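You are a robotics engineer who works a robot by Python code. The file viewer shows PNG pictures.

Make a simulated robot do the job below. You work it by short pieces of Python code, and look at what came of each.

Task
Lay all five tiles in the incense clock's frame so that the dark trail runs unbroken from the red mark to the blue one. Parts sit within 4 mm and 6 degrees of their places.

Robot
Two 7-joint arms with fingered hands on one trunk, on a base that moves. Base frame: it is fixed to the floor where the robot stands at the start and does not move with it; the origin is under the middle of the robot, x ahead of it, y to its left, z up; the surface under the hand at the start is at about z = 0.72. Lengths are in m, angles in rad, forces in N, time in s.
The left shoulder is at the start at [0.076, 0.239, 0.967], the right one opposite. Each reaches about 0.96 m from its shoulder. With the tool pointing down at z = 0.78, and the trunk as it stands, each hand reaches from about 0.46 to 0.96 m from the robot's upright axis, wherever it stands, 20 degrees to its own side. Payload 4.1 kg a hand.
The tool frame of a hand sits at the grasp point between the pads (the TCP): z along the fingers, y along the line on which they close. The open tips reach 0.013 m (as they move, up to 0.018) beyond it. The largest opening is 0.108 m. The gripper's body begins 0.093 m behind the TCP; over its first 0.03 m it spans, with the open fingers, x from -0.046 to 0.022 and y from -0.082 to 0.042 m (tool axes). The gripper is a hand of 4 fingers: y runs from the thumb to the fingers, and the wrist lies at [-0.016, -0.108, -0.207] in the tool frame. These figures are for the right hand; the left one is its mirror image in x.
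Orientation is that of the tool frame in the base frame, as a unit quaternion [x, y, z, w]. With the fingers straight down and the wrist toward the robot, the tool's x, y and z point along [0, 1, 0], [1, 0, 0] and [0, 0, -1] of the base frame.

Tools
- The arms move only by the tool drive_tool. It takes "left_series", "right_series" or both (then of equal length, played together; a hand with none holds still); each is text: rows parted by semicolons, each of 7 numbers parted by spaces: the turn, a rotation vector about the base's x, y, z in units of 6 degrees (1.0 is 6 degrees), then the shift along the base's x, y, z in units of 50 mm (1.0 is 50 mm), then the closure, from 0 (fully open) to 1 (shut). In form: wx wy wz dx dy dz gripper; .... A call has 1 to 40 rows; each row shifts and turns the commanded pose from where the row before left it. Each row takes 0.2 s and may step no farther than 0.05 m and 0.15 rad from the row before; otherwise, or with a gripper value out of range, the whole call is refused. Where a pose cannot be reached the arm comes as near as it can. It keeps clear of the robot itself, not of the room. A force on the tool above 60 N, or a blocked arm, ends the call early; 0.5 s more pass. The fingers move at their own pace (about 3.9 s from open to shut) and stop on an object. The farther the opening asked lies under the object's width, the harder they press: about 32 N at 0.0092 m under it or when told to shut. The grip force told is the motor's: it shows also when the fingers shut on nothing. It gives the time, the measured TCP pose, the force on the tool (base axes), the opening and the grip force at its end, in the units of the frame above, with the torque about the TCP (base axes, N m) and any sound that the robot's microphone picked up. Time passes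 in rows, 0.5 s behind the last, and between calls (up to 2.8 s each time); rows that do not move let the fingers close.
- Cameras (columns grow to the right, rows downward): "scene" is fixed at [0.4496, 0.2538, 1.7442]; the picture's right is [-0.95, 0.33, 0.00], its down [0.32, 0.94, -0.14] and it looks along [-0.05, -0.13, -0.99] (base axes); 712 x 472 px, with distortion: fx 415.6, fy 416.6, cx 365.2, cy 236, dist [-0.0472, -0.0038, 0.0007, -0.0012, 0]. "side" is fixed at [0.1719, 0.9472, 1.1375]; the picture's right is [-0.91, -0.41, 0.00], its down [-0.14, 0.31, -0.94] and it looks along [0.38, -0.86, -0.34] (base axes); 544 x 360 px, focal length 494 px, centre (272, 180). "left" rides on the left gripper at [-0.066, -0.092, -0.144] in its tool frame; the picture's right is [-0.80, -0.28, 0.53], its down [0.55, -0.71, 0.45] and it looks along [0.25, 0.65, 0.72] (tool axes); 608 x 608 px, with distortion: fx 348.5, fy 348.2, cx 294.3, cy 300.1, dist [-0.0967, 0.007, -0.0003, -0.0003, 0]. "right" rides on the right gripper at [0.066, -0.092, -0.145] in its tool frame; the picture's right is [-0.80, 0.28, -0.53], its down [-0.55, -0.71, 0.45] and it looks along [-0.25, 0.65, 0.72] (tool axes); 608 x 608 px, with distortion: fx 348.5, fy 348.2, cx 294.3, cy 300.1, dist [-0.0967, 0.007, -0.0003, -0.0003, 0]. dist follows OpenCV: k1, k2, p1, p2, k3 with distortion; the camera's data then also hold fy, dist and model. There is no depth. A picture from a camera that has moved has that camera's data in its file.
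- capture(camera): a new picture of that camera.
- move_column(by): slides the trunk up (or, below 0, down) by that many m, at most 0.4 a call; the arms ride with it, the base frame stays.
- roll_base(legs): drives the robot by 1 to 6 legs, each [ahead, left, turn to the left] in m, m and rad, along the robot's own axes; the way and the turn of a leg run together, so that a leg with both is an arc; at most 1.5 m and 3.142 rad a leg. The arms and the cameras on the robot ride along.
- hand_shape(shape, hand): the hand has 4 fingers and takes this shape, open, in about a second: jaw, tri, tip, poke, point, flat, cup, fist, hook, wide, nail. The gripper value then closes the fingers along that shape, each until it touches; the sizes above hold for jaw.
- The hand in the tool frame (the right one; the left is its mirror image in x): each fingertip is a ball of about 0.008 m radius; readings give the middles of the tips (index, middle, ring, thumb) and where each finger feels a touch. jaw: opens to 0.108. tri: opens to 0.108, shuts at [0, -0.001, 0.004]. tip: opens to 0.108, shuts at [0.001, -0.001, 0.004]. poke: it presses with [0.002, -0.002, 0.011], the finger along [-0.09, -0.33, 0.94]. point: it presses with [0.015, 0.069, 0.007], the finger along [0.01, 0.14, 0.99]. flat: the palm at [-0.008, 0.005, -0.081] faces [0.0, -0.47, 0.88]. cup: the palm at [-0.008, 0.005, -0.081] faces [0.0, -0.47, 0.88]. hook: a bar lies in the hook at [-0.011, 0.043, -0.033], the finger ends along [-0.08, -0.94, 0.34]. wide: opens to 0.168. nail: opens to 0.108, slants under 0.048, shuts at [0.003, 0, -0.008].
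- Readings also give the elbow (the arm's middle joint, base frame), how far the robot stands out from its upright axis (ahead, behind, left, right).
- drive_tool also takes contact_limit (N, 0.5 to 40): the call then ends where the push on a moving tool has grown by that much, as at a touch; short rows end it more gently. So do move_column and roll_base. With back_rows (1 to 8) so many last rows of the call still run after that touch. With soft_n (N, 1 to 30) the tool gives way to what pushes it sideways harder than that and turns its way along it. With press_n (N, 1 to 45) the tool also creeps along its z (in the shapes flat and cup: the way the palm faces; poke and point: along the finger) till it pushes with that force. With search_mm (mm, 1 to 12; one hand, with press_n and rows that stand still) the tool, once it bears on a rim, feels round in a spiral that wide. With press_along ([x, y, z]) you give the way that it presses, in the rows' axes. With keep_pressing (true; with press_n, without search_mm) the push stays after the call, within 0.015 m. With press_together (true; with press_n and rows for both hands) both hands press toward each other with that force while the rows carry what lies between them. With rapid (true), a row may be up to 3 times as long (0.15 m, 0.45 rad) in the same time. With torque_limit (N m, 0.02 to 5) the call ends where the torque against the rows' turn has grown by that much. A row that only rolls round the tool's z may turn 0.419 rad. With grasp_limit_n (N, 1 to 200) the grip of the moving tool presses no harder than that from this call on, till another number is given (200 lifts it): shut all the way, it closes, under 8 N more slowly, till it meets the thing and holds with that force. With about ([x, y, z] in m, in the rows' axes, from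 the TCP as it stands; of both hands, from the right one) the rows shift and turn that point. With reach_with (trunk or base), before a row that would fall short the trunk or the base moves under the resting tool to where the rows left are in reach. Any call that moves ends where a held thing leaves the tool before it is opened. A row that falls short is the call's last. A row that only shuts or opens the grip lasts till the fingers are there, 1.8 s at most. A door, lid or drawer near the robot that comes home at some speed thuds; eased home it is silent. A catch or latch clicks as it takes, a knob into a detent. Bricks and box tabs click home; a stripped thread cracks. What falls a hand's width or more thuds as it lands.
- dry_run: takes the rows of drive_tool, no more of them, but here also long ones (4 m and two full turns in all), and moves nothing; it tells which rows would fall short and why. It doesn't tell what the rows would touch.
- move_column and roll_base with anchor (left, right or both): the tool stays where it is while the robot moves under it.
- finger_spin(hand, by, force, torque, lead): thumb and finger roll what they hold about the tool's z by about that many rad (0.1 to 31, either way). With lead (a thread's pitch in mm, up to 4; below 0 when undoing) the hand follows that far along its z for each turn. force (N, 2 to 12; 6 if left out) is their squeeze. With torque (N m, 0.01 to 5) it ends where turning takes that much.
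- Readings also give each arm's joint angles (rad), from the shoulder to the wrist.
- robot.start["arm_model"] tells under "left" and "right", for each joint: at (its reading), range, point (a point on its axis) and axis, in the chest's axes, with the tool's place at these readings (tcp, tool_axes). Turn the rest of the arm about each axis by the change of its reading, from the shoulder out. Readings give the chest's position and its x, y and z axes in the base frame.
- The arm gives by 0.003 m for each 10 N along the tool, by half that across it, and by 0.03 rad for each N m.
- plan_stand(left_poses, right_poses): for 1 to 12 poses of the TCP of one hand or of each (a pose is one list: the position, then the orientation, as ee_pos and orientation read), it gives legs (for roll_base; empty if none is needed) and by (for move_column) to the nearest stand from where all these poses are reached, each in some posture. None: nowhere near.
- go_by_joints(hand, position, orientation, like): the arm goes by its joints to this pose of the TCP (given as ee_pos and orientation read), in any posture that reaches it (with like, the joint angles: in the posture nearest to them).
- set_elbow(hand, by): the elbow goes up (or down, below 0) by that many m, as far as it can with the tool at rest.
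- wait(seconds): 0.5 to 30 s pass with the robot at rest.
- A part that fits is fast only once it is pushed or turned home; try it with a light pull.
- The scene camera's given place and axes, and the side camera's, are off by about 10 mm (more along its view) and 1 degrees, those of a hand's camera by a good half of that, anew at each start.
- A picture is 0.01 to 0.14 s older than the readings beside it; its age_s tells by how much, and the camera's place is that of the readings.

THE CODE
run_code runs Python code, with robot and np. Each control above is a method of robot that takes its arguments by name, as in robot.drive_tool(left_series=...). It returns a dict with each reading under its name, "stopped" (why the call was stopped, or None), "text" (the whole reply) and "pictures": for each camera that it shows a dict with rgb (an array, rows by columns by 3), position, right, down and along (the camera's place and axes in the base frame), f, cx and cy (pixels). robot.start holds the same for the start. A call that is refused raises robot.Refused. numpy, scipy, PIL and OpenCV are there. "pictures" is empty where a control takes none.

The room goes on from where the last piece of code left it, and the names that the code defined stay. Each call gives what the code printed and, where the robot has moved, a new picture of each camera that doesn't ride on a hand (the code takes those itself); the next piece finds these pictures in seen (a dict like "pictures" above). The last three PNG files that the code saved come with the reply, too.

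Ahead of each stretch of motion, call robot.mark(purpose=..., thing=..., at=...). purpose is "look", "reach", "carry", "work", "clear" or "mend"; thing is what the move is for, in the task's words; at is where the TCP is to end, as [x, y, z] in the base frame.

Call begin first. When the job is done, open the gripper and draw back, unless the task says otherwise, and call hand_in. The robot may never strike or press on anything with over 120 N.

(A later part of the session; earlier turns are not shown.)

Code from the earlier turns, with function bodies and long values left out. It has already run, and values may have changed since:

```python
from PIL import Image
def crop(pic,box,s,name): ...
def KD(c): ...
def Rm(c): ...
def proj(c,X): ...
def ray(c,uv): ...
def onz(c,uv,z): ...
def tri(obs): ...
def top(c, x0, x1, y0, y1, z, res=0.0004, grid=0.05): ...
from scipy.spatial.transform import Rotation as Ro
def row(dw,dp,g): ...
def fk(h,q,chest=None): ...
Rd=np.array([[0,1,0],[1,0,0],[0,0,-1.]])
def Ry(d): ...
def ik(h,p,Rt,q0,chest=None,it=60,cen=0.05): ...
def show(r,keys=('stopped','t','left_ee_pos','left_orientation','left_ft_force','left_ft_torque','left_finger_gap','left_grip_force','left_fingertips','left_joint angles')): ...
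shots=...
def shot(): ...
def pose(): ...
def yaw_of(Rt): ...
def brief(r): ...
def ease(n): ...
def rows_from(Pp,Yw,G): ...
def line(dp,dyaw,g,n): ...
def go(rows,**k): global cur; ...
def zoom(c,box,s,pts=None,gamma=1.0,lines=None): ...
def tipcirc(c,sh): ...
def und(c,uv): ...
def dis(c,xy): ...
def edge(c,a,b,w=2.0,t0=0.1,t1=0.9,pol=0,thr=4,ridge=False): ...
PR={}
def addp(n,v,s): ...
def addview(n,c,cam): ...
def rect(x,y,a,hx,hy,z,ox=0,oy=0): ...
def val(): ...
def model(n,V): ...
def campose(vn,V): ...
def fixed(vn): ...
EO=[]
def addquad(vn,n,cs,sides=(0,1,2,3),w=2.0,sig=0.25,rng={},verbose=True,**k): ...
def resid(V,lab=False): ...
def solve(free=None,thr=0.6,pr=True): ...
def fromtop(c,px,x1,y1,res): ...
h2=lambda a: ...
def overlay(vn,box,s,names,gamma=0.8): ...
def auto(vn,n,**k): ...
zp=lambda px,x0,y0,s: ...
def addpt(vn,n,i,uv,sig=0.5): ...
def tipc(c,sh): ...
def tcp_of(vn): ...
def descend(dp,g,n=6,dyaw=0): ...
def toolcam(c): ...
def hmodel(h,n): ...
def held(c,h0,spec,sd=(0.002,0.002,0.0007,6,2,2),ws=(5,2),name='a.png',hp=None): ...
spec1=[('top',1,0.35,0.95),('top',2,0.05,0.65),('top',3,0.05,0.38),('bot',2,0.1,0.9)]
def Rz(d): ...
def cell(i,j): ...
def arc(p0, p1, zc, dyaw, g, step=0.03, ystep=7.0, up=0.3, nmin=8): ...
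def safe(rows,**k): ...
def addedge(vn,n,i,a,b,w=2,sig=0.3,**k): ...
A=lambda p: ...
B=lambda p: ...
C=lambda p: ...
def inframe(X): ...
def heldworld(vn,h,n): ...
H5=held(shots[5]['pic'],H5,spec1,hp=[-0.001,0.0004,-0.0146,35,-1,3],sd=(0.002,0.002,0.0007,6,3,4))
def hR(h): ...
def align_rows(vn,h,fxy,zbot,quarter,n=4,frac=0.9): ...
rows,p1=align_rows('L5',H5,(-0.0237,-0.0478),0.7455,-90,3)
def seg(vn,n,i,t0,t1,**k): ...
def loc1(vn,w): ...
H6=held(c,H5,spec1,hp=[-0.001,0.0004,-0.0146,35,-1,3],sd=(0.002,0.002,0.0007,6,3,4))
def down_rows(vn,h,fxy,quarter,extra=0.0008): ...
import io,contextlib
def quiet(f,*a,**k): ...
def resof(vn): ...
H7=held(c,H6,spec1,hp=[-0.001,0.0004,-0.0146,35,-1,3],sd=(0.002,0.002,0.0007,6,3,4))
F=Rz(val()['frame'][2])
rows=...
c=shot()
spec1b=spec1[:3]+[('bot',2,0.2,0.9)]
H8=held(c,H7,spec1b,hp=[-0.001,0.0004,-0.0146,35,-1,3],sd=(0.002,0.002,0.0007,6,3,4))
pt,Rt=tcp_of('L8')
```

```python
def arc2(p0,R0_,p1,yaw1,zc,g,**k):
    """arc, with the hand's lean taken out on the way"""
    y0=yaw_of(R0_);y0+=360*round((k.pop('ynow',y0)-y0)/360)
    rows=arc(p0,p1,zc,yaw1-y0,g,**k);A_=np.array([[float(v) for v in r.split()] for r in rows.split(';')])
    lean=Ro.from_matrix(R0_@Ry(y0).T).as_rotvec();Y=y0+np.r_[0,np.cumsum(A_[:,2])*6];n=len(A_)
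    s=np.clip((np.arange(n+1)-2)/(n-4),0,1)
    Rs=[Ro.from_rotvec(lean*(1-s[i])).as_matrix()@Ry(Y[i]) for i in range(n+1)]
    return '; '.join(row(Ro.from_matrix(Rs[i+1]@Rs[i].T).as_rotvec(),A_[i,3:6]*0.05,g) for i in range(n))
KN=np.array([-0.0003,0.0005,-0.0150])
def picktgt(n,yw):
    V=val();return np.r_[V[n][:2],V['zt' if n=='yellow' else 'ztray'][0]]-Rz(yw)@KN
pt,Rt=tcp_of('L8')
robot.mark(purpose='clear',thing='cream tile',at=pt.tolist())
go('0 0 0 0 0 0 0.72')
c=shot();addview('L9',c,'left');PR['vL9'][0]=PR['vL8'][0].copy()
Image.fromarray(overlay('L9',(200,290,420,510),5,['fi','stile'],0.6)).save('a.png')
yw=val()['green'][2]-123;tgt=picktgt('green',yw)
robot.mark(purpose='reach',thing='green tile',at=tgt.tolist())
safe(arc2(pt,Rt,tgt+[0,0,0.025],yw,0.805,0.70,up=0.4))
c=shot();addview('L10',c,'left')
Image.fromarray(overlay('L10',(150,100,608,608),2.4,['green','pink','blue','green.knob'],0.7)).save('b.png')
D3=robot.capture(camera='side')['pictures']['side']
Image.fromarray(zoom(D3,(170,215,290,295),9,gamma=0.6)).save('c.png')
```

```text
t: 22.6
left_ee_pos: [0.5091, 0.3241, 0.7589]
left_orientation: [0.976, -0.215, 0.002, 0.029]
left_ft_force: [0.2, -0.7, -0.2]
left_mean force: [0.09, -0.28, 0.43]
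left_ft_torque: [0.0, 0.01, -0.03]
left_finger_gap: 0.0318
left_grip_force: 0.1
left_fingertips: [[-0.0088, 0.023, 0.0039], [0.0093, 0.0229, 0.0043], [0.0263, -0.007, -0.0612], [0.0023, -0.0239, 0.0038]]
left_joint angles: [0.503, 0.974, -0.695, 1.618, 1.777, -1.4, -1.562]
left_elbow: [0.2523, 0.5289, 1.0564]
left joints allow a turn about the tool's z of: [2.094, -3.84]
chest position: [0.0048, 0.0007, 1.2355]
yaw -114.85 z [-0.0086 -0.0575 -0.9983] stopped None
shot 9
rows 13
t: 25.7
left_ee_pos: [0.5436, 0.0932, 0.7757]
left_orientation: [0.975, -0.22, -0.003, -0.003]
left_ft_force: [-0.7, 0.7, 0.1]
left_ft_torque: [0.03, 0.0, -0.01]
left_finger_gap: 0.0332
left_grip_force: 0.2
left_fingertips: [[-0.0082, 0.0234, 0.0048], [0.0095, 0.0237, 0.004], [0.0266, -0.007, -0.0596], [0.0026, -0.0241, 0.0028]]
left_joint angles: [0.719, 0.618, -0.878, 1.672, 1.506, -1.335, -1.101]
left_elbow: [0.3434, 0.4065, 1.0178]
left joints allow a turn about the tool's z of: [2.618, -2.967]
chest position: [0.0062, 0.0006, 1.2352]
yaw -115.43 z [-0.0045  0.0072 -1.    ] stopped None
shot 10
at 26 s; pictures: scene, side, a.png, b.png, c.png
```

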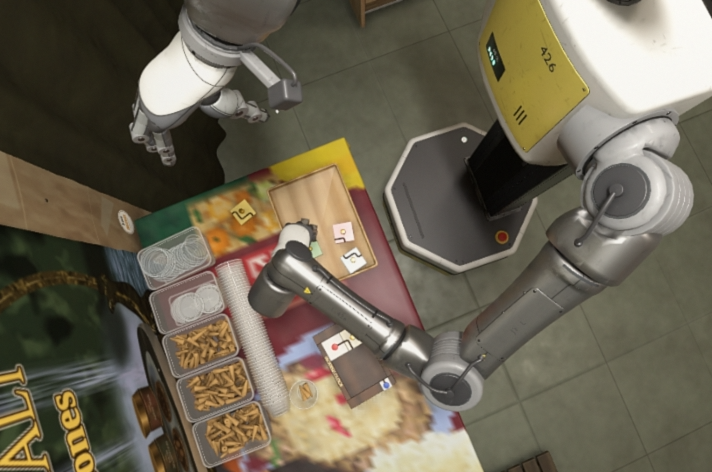

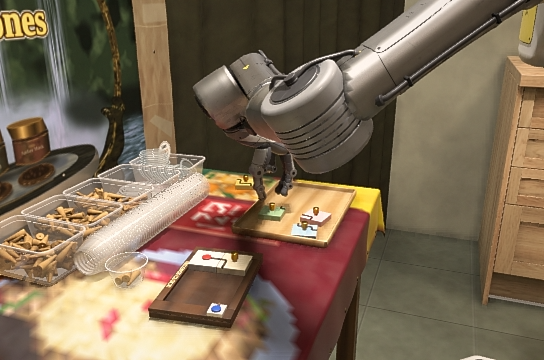

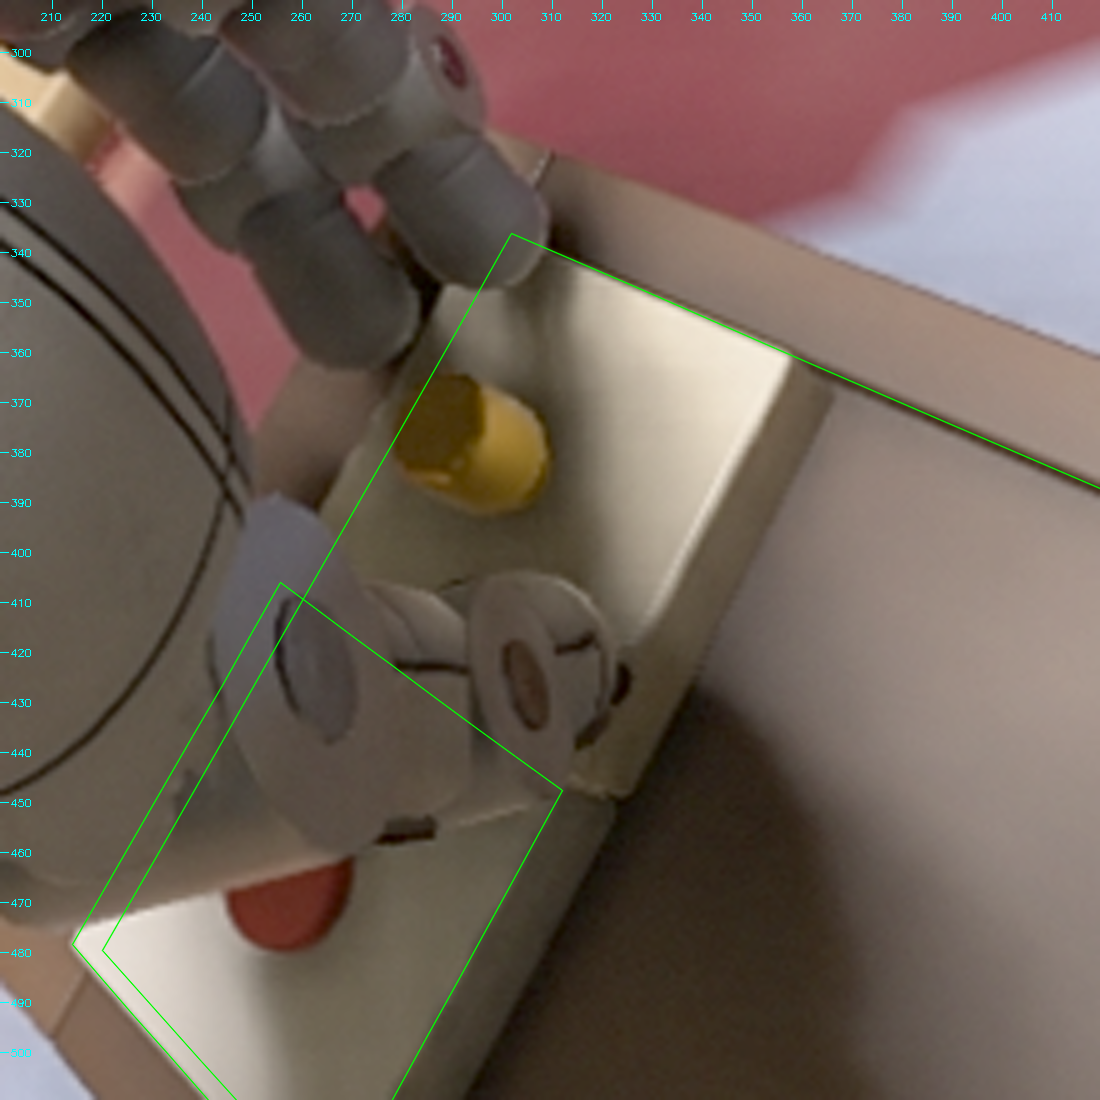

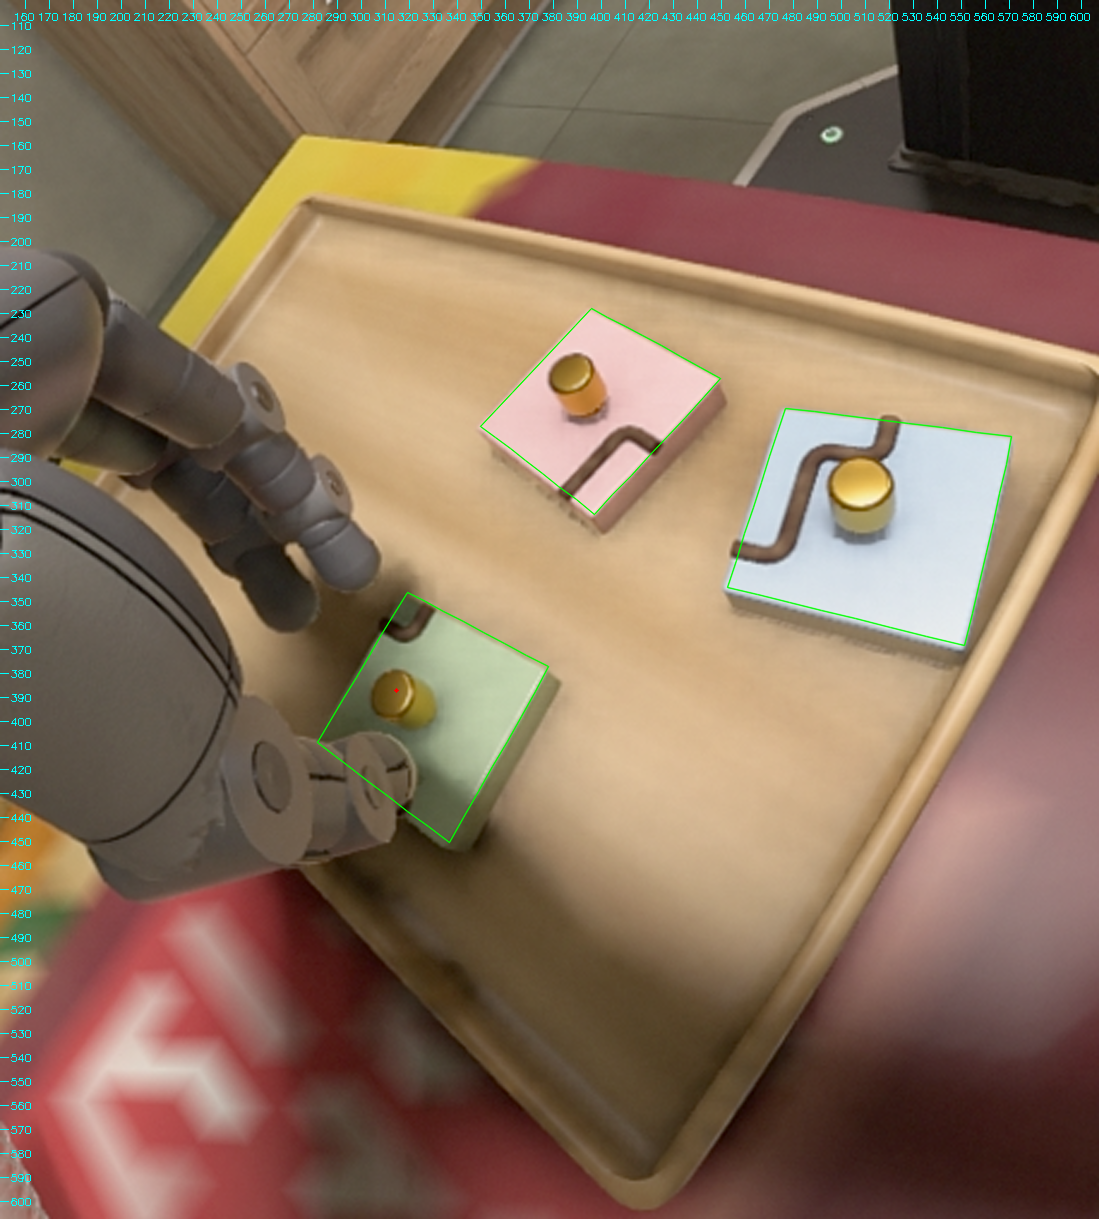

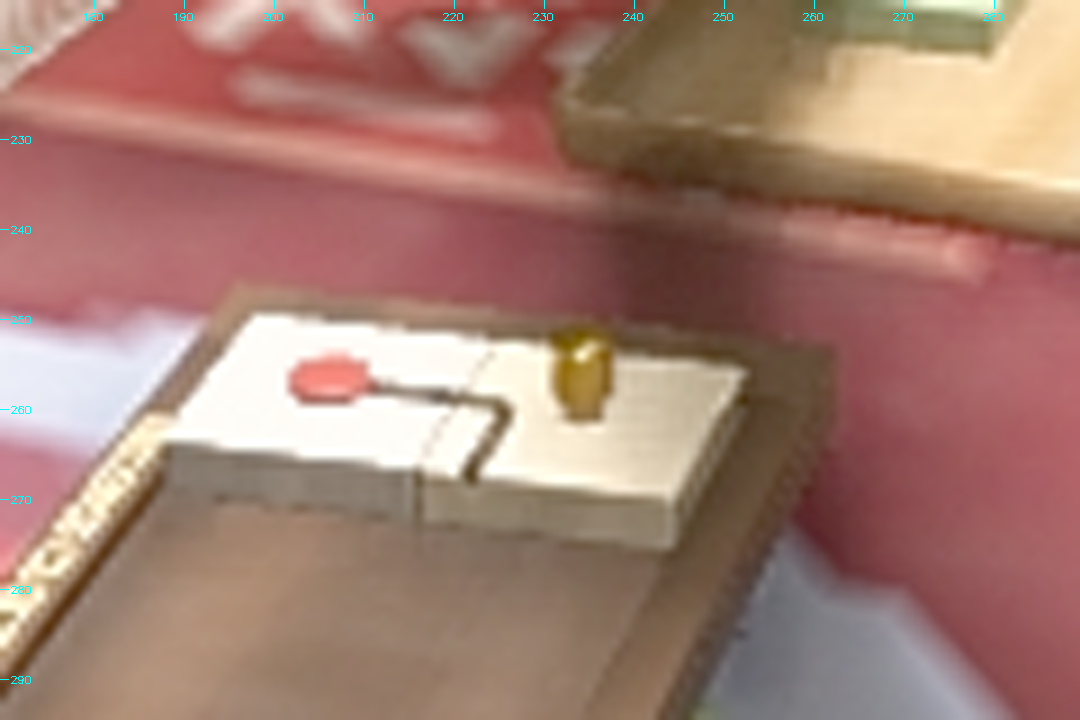

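```python
_model=model
def model(n,V):
    if n=='stile.bot': return _model('stile',V)-[0,0,V['th'][0]]
    return _model(n,dict(V,zp=V['zs']))
for w in (4,1.8):
    auto('L10','pink',w=w);auto('L10','blue',w=w);auto('L10','green',w=w,sides=(1,2,3),rng={1:(0.1,0.65),2:(0.3,0.95),3:(0.05,0.9)})
    quiet(solve,['vL10'])
addp('creamP',[*cell(-1,-1)[:2],11],np.array([0.003,0.003,3]))
seg('L9','stile',0,0.3,0.97);seg('L9','stile',3,0.1,0.95,thr=2);seg('L9','fo',0,0.55,0.98);seg('L9','fo',2,0.2,0.8,pol=-1,sig=0.4);seg('L9','fi',2,0.45,0.95,ridge=True,sig=0.5);seg('L9','fi',3,0.28,0.5,ridge=True,sig=0.5)
auto('L9','creamP',w=3,sides=(1,2,3),rng={1:(0.15,0.38),2:(0.35,0.95),3:(0.05,0.6)},thr=2)
seg('L9','creamP.bot',3,0.1,0.95,w=3,thr=2);seg('L9','stile.bot',3,0.1,0.9,w=3,thr=2);seg('L5','stile.bot',3,0.1,0.9,w=3,thr=2)
addpt('L9','creamP.knob',0,zp((441,424),200,290,5),0.5)
for v in ['L4','L7','L8']:
    EO[:]=[e for e in EO if e[0]!=v]
solve([k for k in PR if k not in('vL4','vL7','vL8')],thr=0.8)
print(inframe(model('creamP',val())).round(4))
def inhand(vn,X):
    pt,Rt=tcp_of(vn);return (np.array(X)-pt)@(Rt@Rd.T)
print('cream in hand after release',inhand('L9',model('creamP',val()).mean(0)),'before grasp',inhand('L3',model('cream',val()).mean(0)))
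print('green',inhand('L10',model('green',val()).mean(0)),tcp_of('L10'))
Image.fromarray(overlay('L10',(260,210,590,470),3.6,['green','pink','blue','green.knob','pink.knob','blue.knob','green.bot'],0.7)).save('b.png')
```

```text
L10 pink ['0:0.87', '1:0.85', '2:1.00', '3:0.89']
L10 blue ['0:1.00', '1:0.87', '2:0.87', '3:1.00']
L10 green ['1:0.88', '2:1.00', '3:1.00']
L10 pink ['0:0.88', '1:1.00', '2:1.00', '3:0.89']
L10 blue ['0:1.00', '1:0.87', '2:0.88', '3:1.00']
L10 green ['1:0.82', '2:1.00', '3:1.00']
L9 stile 0 1.0 0.05
L9 stile 3 0.86 0.17
L9 fo 0 0.99 0.1
L9 fo 2 0.92 0.09
L9 fi 2 1.0 0.07
L9 fi 3 1.0 0.07
L9 creamP ['1:0.94', '2:1.00', '3:0.96']
L9 creamP.bot 3 0.86 0.21
L9 stile.bot 3 1.0 0.08
L5 stile.bot 3 1.0 0.06
scene [ 0.0026 -0.002   0.0061 -0.0081  0.0098  0.0057] +- [0.0066 0.0068 0.0029 0.0067 0.0065 0.003 ]
bias_scene [0.0409] +- [0.0456]
side [ 0.0011 -0.0005  0.0023 -0.0063 -0.0086 -0.0062] +- [0.0035 0.0031 0.0034 0.0031 0.0036 0.0041]
bias_side [0.1] +- [0.2]
left [ 0.0013 -0.0015  0.0041 -0.0027  0.0038  0.0004] +- [0.0005 0.0006 0.0011 0.0021 0.0018 0.0023]
bias_left [0.2577] +- [0.0849]
right [ 0.0026  0.0002  0.0009  0.0024  0.0076 -0.0067] +- [0.002  0.0023 0.0018 0.0037 0.0032 0.0037]
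bias_right [0.0714] +- [0.0579]
vR0 [ 0.0004  0.0001 -0.0001 -0.0004 -0.0006  0.0006] +- [0.001  0.001  0.001  0.0017 0.0017 0.0017]
vR1 [-0.0002 -0.0001  0.0001  0.0006  0.0009 -0.0009] +- [0.001  0.0011 0.001  0.0017 0.0017 0.0016]
vL1 [ 0.0002  0.0004  0.0004  0.001  -0.0007 -0.0003] +- [0.001  0.0009 0.001  0.0017 0.0018 0.0016]
vL2 [ 0.0003 -0.0001  0.0012 -0.001   0.0004  0.0002] +- [0.0007 0.0007 0.0006 0.0015 0.0016 0.0015]
s [0.0463] +- [0.0002]
zt [0.7336] +- [0.0012]
ztray [0.7359] +- [0.0011]
th [0.0111] +- [0.0002]
kh [0.0154] +- [0.0002]
cream [  0.633    0.0606 -13.7493] +- [0.0008 0.0008 0.2301]
green [0.5441 0.0923 7.6318] +- [0.0007 0.0008 0.1857]
blue [ 0.4525  0.1513 15.6656] +- [0.0007 0.0008 0.2188]
pink [ 0.4546  0.0787 -8.364 ] +- [0.0008 0.0009 0.2158]
yellow [ 0.6752 -0.0504 21.4732] +- [0.0011 0.0011 0.2668]
frame [ 0.5238  0.3729 11.0179] +- [0.0007 0.0008 0.1656]
fo [0.06  0.094] +- [0.0002 0.0003]
fi [0.0479 0.0722] +- [0.0002 0.0002]
zr [0.7384] +- [0.0012]
zs [0.7444] +- [0.0011]
stile [ 0.0242 -0.0481  0.0465] +- [0.0002 0.0002 0.0002]
vL3 [-0.0005 -0.0004 -0.0003 -0.0006  0.001  -0.0009] +- [0.0007 0.0007 0.0007 0.0014 0.0016 0.0014]
vL5 [-0.0002 -0.0003 -0.0009 -0.0002 -0.0006  0.0005] +- [0.0006 0.0006 0.0006 0.0016 0.0016 0.0014]
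vL6 [0.0001 0.0003 0.     0.0003 0.0001 0.0008] +- [0.0006 0.0006 0.0006 0.0017 0.0017 0.0016]
vL9 [-0.0002 -0.0007 -0.0009  0.0009 -0.0007  0.0005] +- [0.0006 0.0006 0.0006 0.0017 0.0017 0.0016]
vL10 [ 0.0008  0.      0.0008 -0.0008  0.0004 -0.0007] +- [0.0007 0.0007 0.0007 0.0017 0.0017 0.0014]
creamP [ 0.5096  0.3213 11.078 ] +- [0.0006 0.0008 0.3174]
cost 111.51750918036028 453
  res ('L5', 'fo', 1) [ 1.55 -0.12]
  res ('L5', 'fi', 0) [ 0.28 -1.72]
  res ('D', 'cream', 'p2') [0.1  0.98]
  res ('D', 'green.bot', 'p0') [-0.   -1.11]
  res ('D', 'green.bot', 'p3') [ 0.05 -0.84]
  res ('tip', '', 0) [ 0.8  -1.44]
  res ('tip', '', 0) [-1.81 -0.07]
[[-0.0007 -0.0247  0.7444]
 [-0.0006 -0.071   0.7444]
 [-0.0469 -0.0711  0.7444]
 [-0.047  -0.0248  0.7444]]
cream in hand after release [-0.0001461   0.00071056 -0.01548958] before grasp [ 0.00238832  0.00040363 -0.01547221]
green [-0.00036178  0.00084572 -0.04045302] (array([0.5434109 , 0.09219814, 0.77636957]), array([[ 0.9031076 , -0.42937912, -0.00549793],
       [-0.42935853, -0.90312263,  0.00455655],
       [-0.00692179, -0.00175447, -0.99997451]]))
at 26 s; pictures: b.png
```

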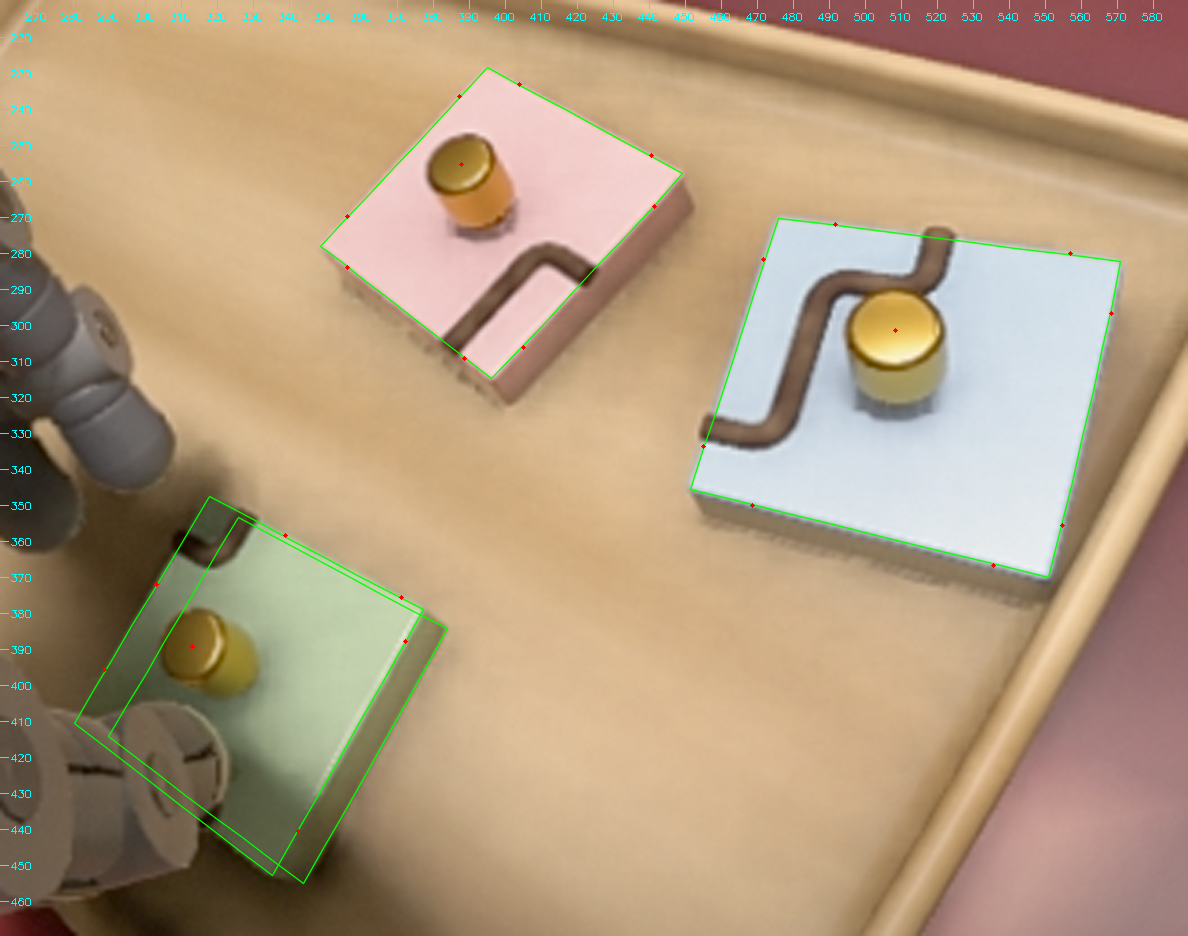

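```python
KN=np.array([-0.0003,0.0007,-0.0153])
pt,Rt=tcp_of('L10');tgt=picktgt('green',yaw_of(Rt));print(tgt-pt)
go(descend(tgt-pt,0.73,4)+'; 0 0 0 0 0 0 0.73; 0 0 0 0 0 0 1; 0 0 0 0 0 0 1',grasp_limit_n=8)
c=shot();addview('L11',c,'left');PR['vL11'][0]=PR['vL10'][0].copy()
for w in (4,1.8):
    quiet(auto,'L11','pink',w=w);quiet(auto,'L11','blue',w=w);quiet(solve,['vL11'])
resof('L11')
pt,Rt=tcp_of('L11');g0=inhand('L11',model('green',val()).mean(0));print(pt,g0)
def rot_spec(spec,k): return [(n,(i+k)%4,a,b) for n,i,a,b in spec]
hp=np.r_[g0,val()['green'][2]-yaw_of(Rt),0,0]
H11=held(c,hp,rot_spec(spec1,1),sd=(0.002,0.002,0.0002,6,2,2))
```

```text
[-0.00006429  0.00017757 -0.02515721]
t: 28.7
left_ee_pos: [0.5431, 0.0935, 0.7507]
left_orientation: [0.975, -0.22, -0.003, -0.003]
left_ft_force: [-0.1, 0.7, 0.3]
left_mean force: [0.1, 0.15, 0.18]
left_ft_torque: [-0.02, 0.03, -0.01]
left_finger_gap: 0.0009
left_grip_force: 8.4
left_fingertips: [[-0.0098, 0.0053, 0.0044], [0.0098, 0.0091, 0.0039], [0.0275, -0.0064, -0.0657], [-0.0008, -0.0094, 0.0031]]
left_touch: [[-0.0047, 0.0032, 0.0047], [0.0059, 0.0057, 0.0037], -, [0.0009, -0.005, 0.0027]]
left_joint angles: [0.7, 0.593, -0.897, 1.62, 1.487, -1.311, -1.147]
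left_elbow: [0.3413, 0.4024, 1.0051]
left joints allow a turn about the tool's z of: [2.618, -2.793]
chest position: [0.0062, 0.0005, 1.2352]
yaw -115.43 z [-0.0045  0.0072 -1.    ] stopped None
shot 11
[('pink', 0, [-0.1, -0.1]), ('pink', 1, [-0.0, 0.0]), ('pink', 2, [-0.1, -0.0]), ('pink', 3, [0.1, 0.1]), ('blue', 0, [0.2, -0.0]), ('blue', 1, [0.1, 0.2]), ('blue', 2, [0.2, 0.0]), ('blue', 3, [0.1, 0.0])]
[0.54253985 0.09203603 0.75048525] [-0.00088836  0.00138355 -0.01456777]
held [  0.001    0.0024  -0.0144 127.1122  -0.7623   0.1253] +- [0.0002 0.0002 0.0002 0.5594 0.9298 0.9868]
[('top', 2, np.float64(0.85), [0.35, 0.56]), ('top', 3, np.float64(0.91), [0.08, 0.11]), ('top', 0, np.float64(1.0), [0.22, 0.64]), ('bot', 3, np.float64(0.9), [-0.21, -0.01])]
at 29 s; pictures: scene, side, a.png
```

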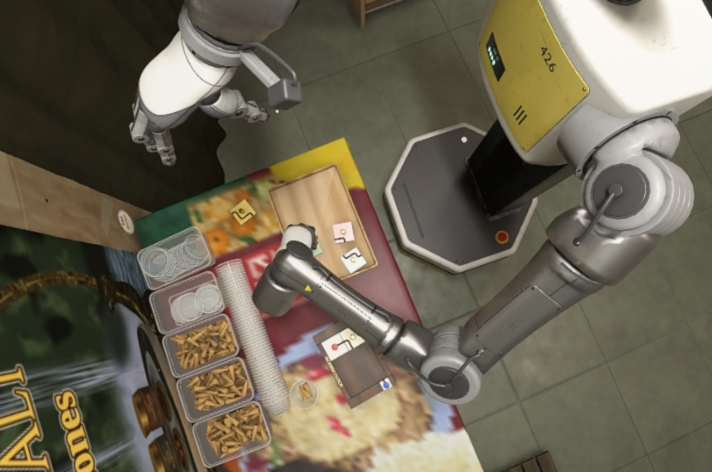

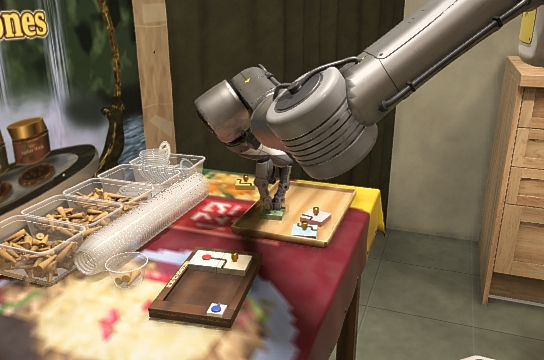

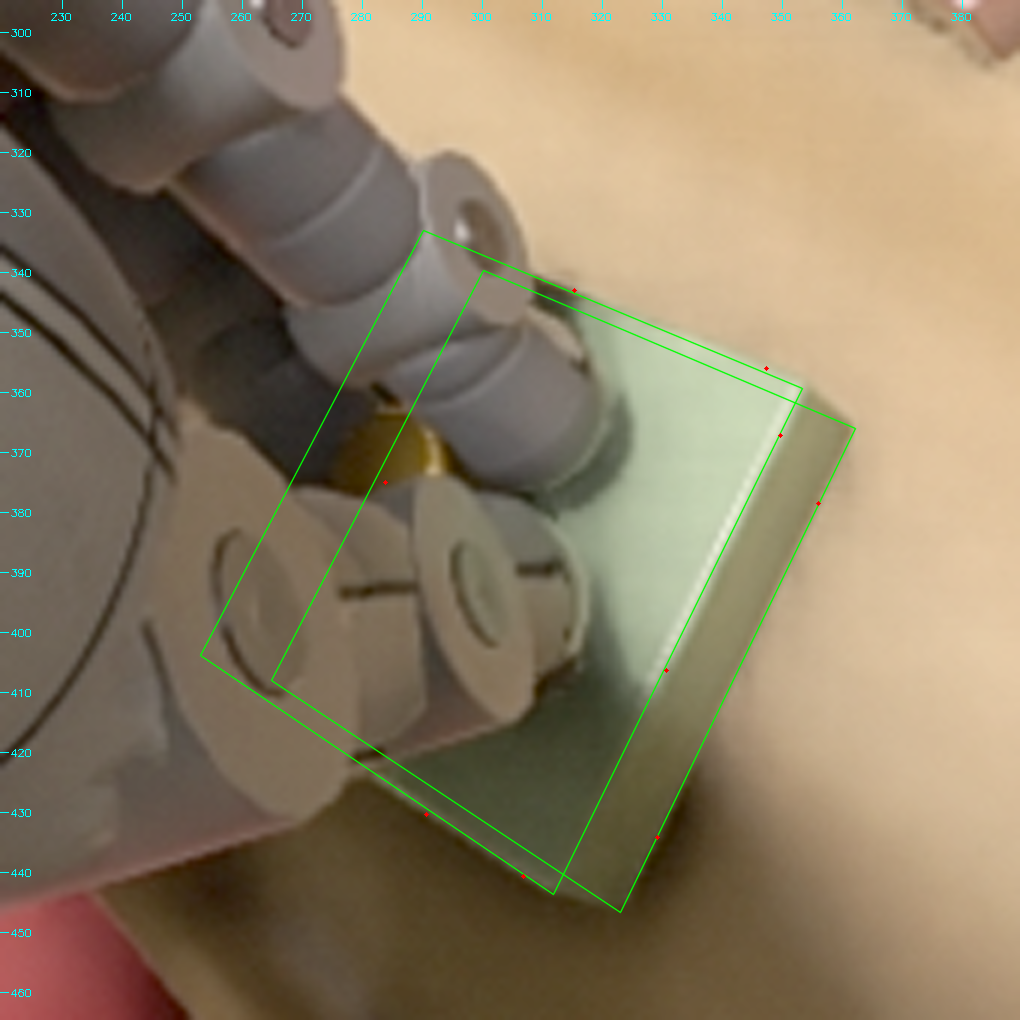

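```python
pt,Rt=tcp_of('L11');yw=val()['frame'][2]+90-H11[3]
tgt=cell(-1,0)-Rz(yw)@H11[:3];print(tgt,yw)
robot.mark(purpose='carry',thing='green tile',at=tgt.tolist())
safe(arc2(pt,Rt,tgt+[0,0.001,0.016],yw,0.805,1))
c=shot();addview('L12',c,'left')
H12=held(c,H11,rot_spec(spec1,1),sd=(0.002,0.002,0.0002,6,3,3))
Image.fromarray(overlay('L12',(150,200,608,608),2.6,['fo','fi','stile','creamP','creamP.knob'],0.6)).save('b.png')
Image.fromarray(zoom(seen['side'],(160,225,280,305),9,gamma=0.6)).save('c.png')
```

```text
[0.49827448 0.36662049 0.75873993] -26.09427689747035
rows 20
t: 33.3
left_ee_pos: [0.4995, 0.3691, 0.7749]
left_orientation: [0.849, 0.529, 0.0, -0.002]
left_ft_force: [-0.6, -0.5, -0.6]
left_ft_torque: [0.0, -0.05, -0.01]
left_finger_gap: 0.0011
left_grip_force: 8.0
left_fingertips: [[-0.0091, 0.0038, 0.0053], [0.0098, 0.0091, 0.0039], [0.0274, -0.0052, -0.0717], [-0.0008, -0.0111, 0.0029]]
left_touch: [[-0.0043, 0.0028, 0.005], [0.0056, 0.0057, 0.0047], -, [0.0007, -0.0053, 0.0036]]
left_joint angles: [-0.04, 0.965, -0.387, 2.075, 0.717, -0.908, 0.202]
left_elbow: [0.0859, 0.5473, 1.0067]
left joints allow a turn about the tool's z of: [3.665, -2.443]
chest position: [0.0039, 0.002, 1.2347]
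yaw -26.15 z [-0.0021  0.0034 -1.    ] stopped None
shot 12
held [  0.0006   0.0016  -0.014  126.2056  -1.4481   1.6213] +- [0.0002 0.0002 0.0003 1.0662 1.5214 1.445 ]
[('top', 2, np.float64(0.55), [0.84, 1.62]), ('top', 3, np.float64(0.91), [0.15, 0.19]), ('top', 0, np.float64(1.0), [0.58, 1.23]), ('bot', 3, np.float64(1.0), [-0.33, -0.02])]
at 33 s; pictures: scene, side, a.png, b.png, c.png
```

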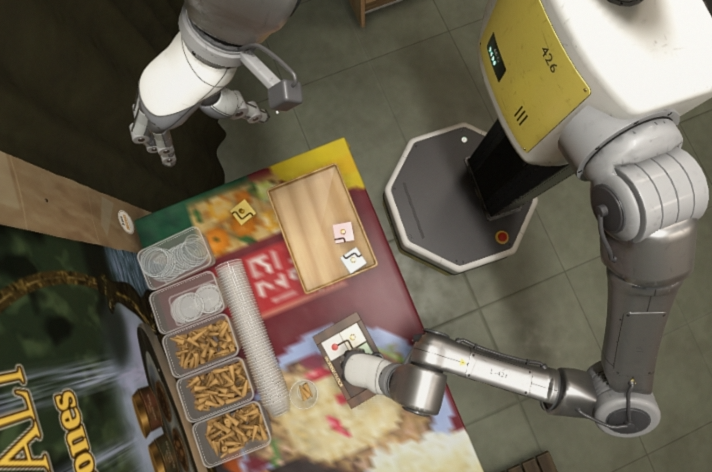

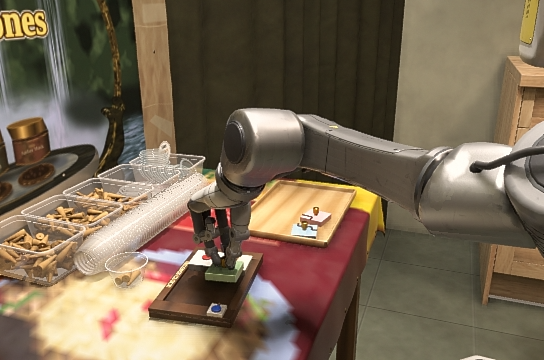

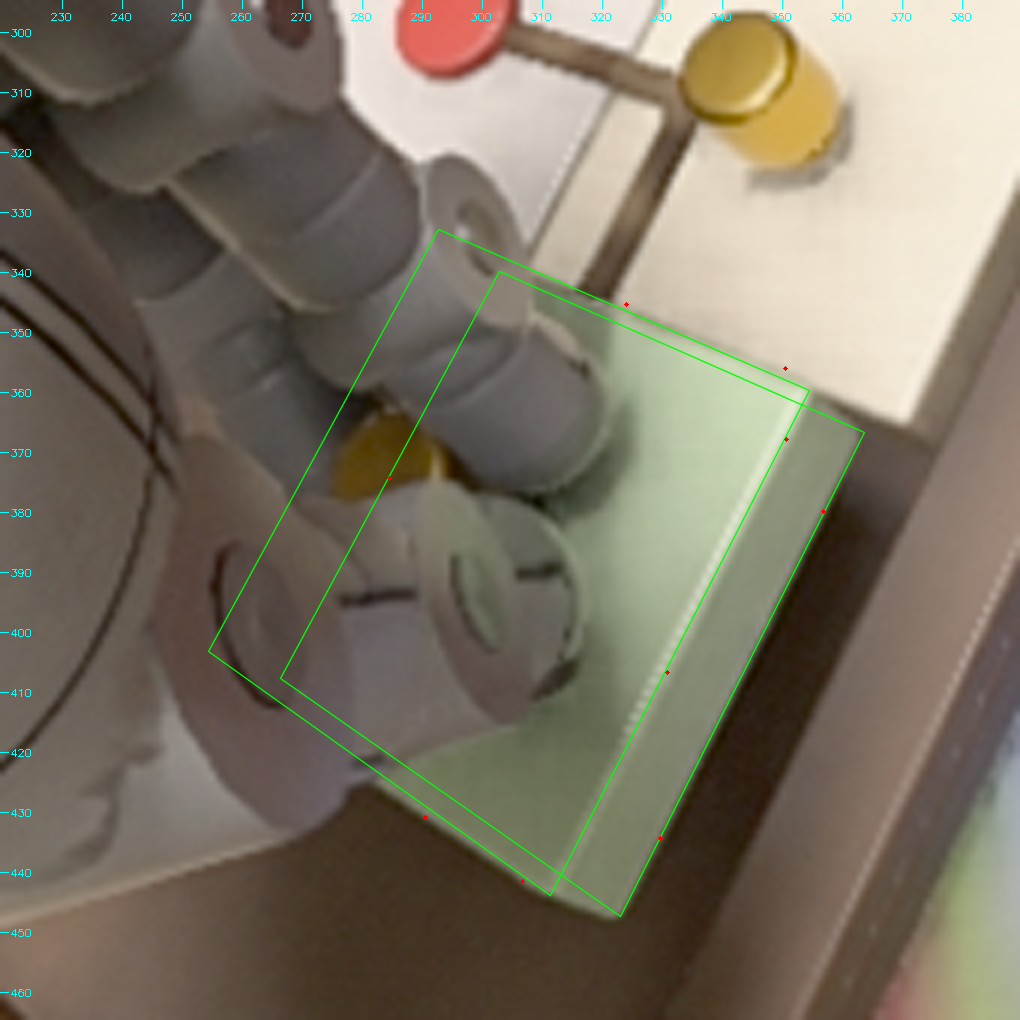

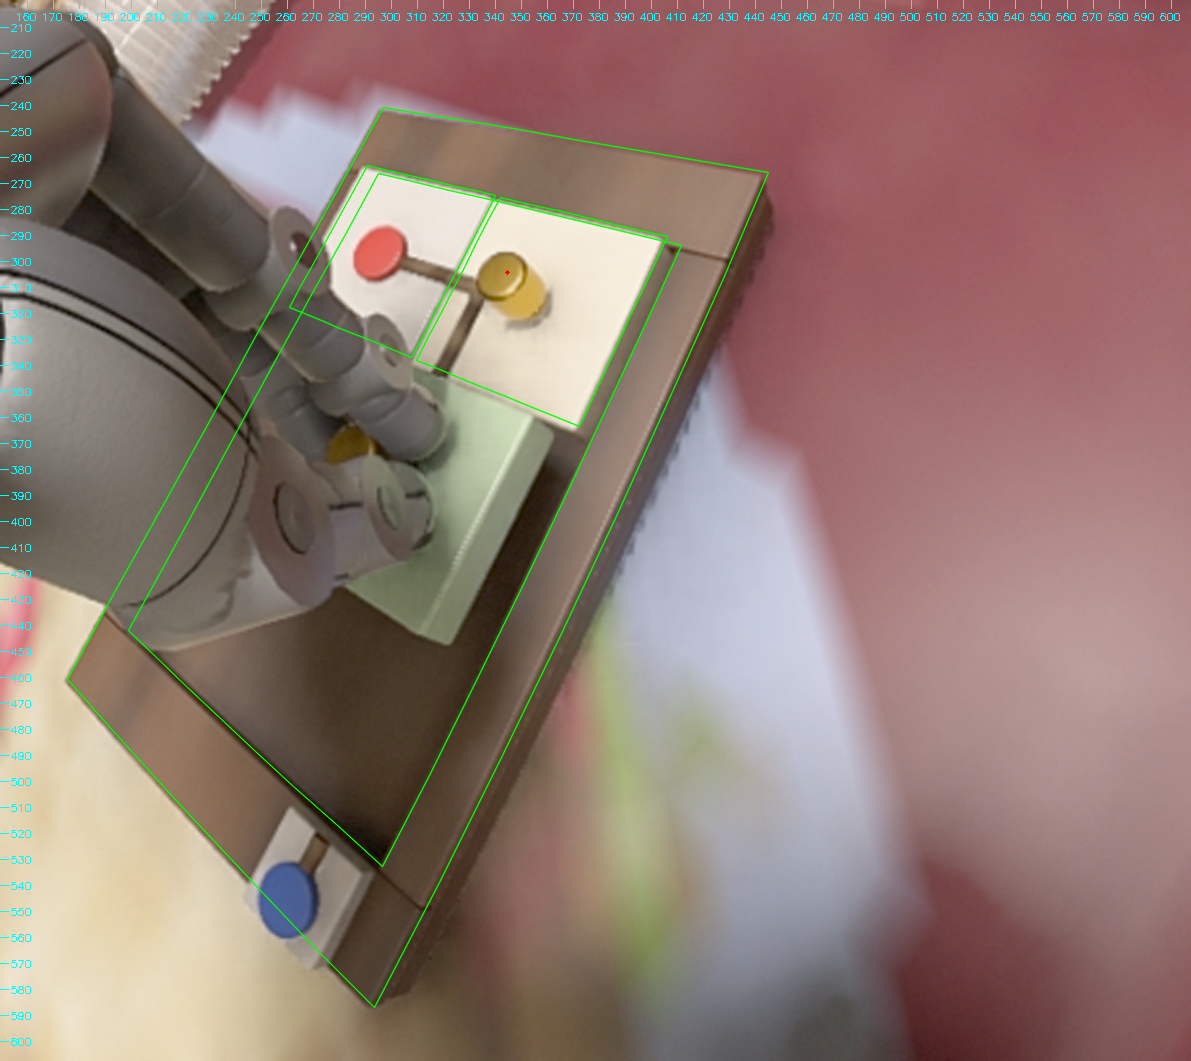

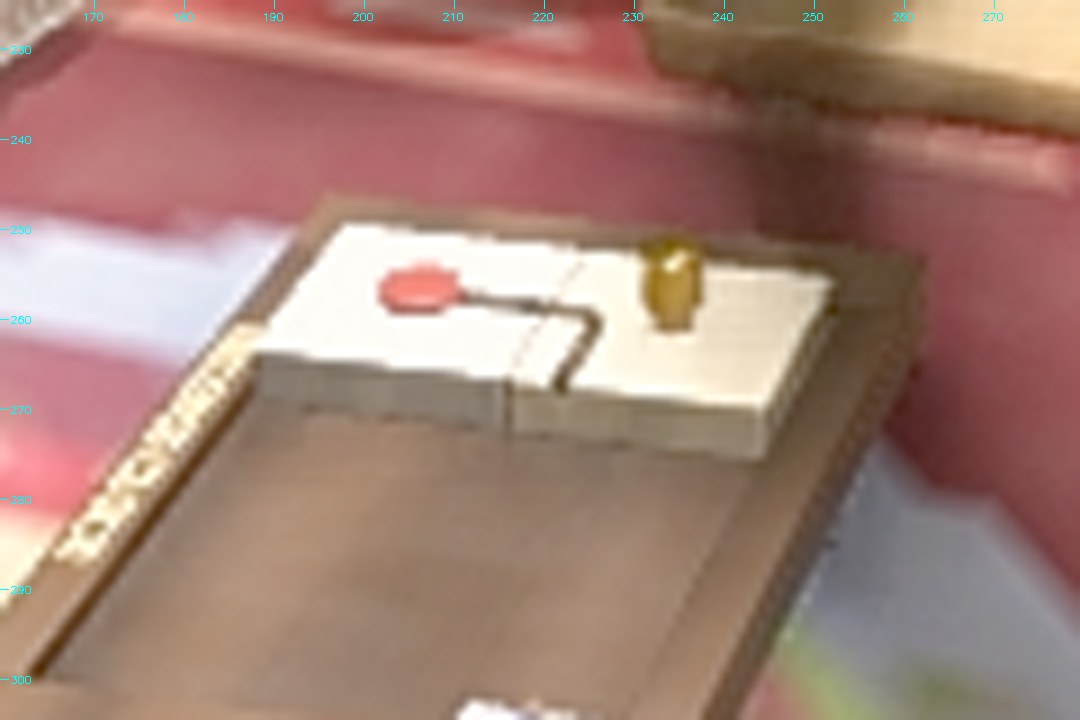

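```python
c=shots[12]['pic']
def loc2(vn,w):
    seg(vn,'stile',1,0.08,0.92,w=w);seg(vn,'stile',0,0.55,0.95,w=w);seg(vn,'creamP',1,0.08,0.92,w=w);seg(vn,'creamP',2,0.08,0.92,w=w)
    seg(vn,'fo',1,0.03,0.95,w=w,thr=2,sig=0.4);seg(vn,'fo',3,0.4,0.97,w=w);seg(vn,'fo',0,0.01,0.09,w=w,sig=0.5)
    solve(['v'+vn])
quiet(loc2,'L12',4);quiet(loc2,'L12',1.5)
addpt('L12','creamP.knob',0,zp((738,67),220,295,6),0.5)
dead={'vL4','vL7','vL8'}
def solveall(**k): solve([k_ for k_ in PR if k_ not in dead],**k)
solveall(thr=0.9,pr=False);resof('L12');V=val();print({k:V[k].round(4) for k in ['s','zs','zr','th','kh','frame','fi','left','creamP','bias_left']})
print('green in hand at grasp',inhand('L11',model('green',val()).mean(0)))
Image.fromarray(zoom(c,(265,330,385,460),8,gamma=0.8)).save('a.png')
Image.fromarray(overlay('L12',(240,230,460,600),3.4,['fo','fi','stile','creamP','creamP.knob'],0.5)).save('b.png')
Dn=robot.capture(camera='side')['pictures']['side']
def sideov(vn,h,name='c.png',box=(180,235,270,310)):
    cD=dict(fixed('D'),rgb=robot.capture(camera='side')['pictures']['side']['rgb'])
    Image.fromarray(zoom(cD,box,12,gamma=0.6,lines=[proj(cD,heldworld(vn,h,n)[[0,1,2,3,0]]) for n in('top','bot')]+[proj(cD,model(n,val())[[0,1,2,3,0]]) for n in('stile','fi')])).save(name)
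sideov('L12',H12)
```

```text
cost 114.36697940469797 497
  res ('L5', 'fo', 1) [ 1.65 -0.02]
  res ('L5', 'fi', 0) [ 0.26 -1.76]
  res ('D', 'cream', 'p2') [0.09 0.98]
  res ('D', 'green.bot', 'p0') [ 0.01 -1.11]
  res ('tip', '', 0) [ 0.89 -1.49]
  res ('tip', '', 0) [-1.72 -0.17]
[('stile', 1, [-0.0, -0.0]), ('stile', 0, [0.1, 0.1]), ('creamP', 1, [0.0, 0.0]), ('creamP', 2, [-0.1, 0.2]), ('fo', 1, [0.1, -0.2]), ('fo', 3, [0.0, -0.1]), ('fo', 0, [-0.0, 0.0]), ('creamP.knob', 'p0', [-0.1, 0.2])]
{'s': array([0.0463]), 'zs': array([0.7447]), 'zr': array([0.7386]), 'th': array([0.0111]), 'kh': array([0.0154]), 'frame': array([ 0.5238,  0.3732, 10.9848]), 'fi': array([0.048 , 0.0722]), 'left': array([ 0.0014, -0.0016,  0.0038, -0.0024,  0.0037, -0.0002]), 'creamP': array([ 0.5095,  0.3217, 11.113 ]), 'bias_left': array([0.2428])}
green in hand at grasp [-0.00101652  0.00128424 -0.01445487]
at 33 s; pictures: a.png, b.png, c.png
```

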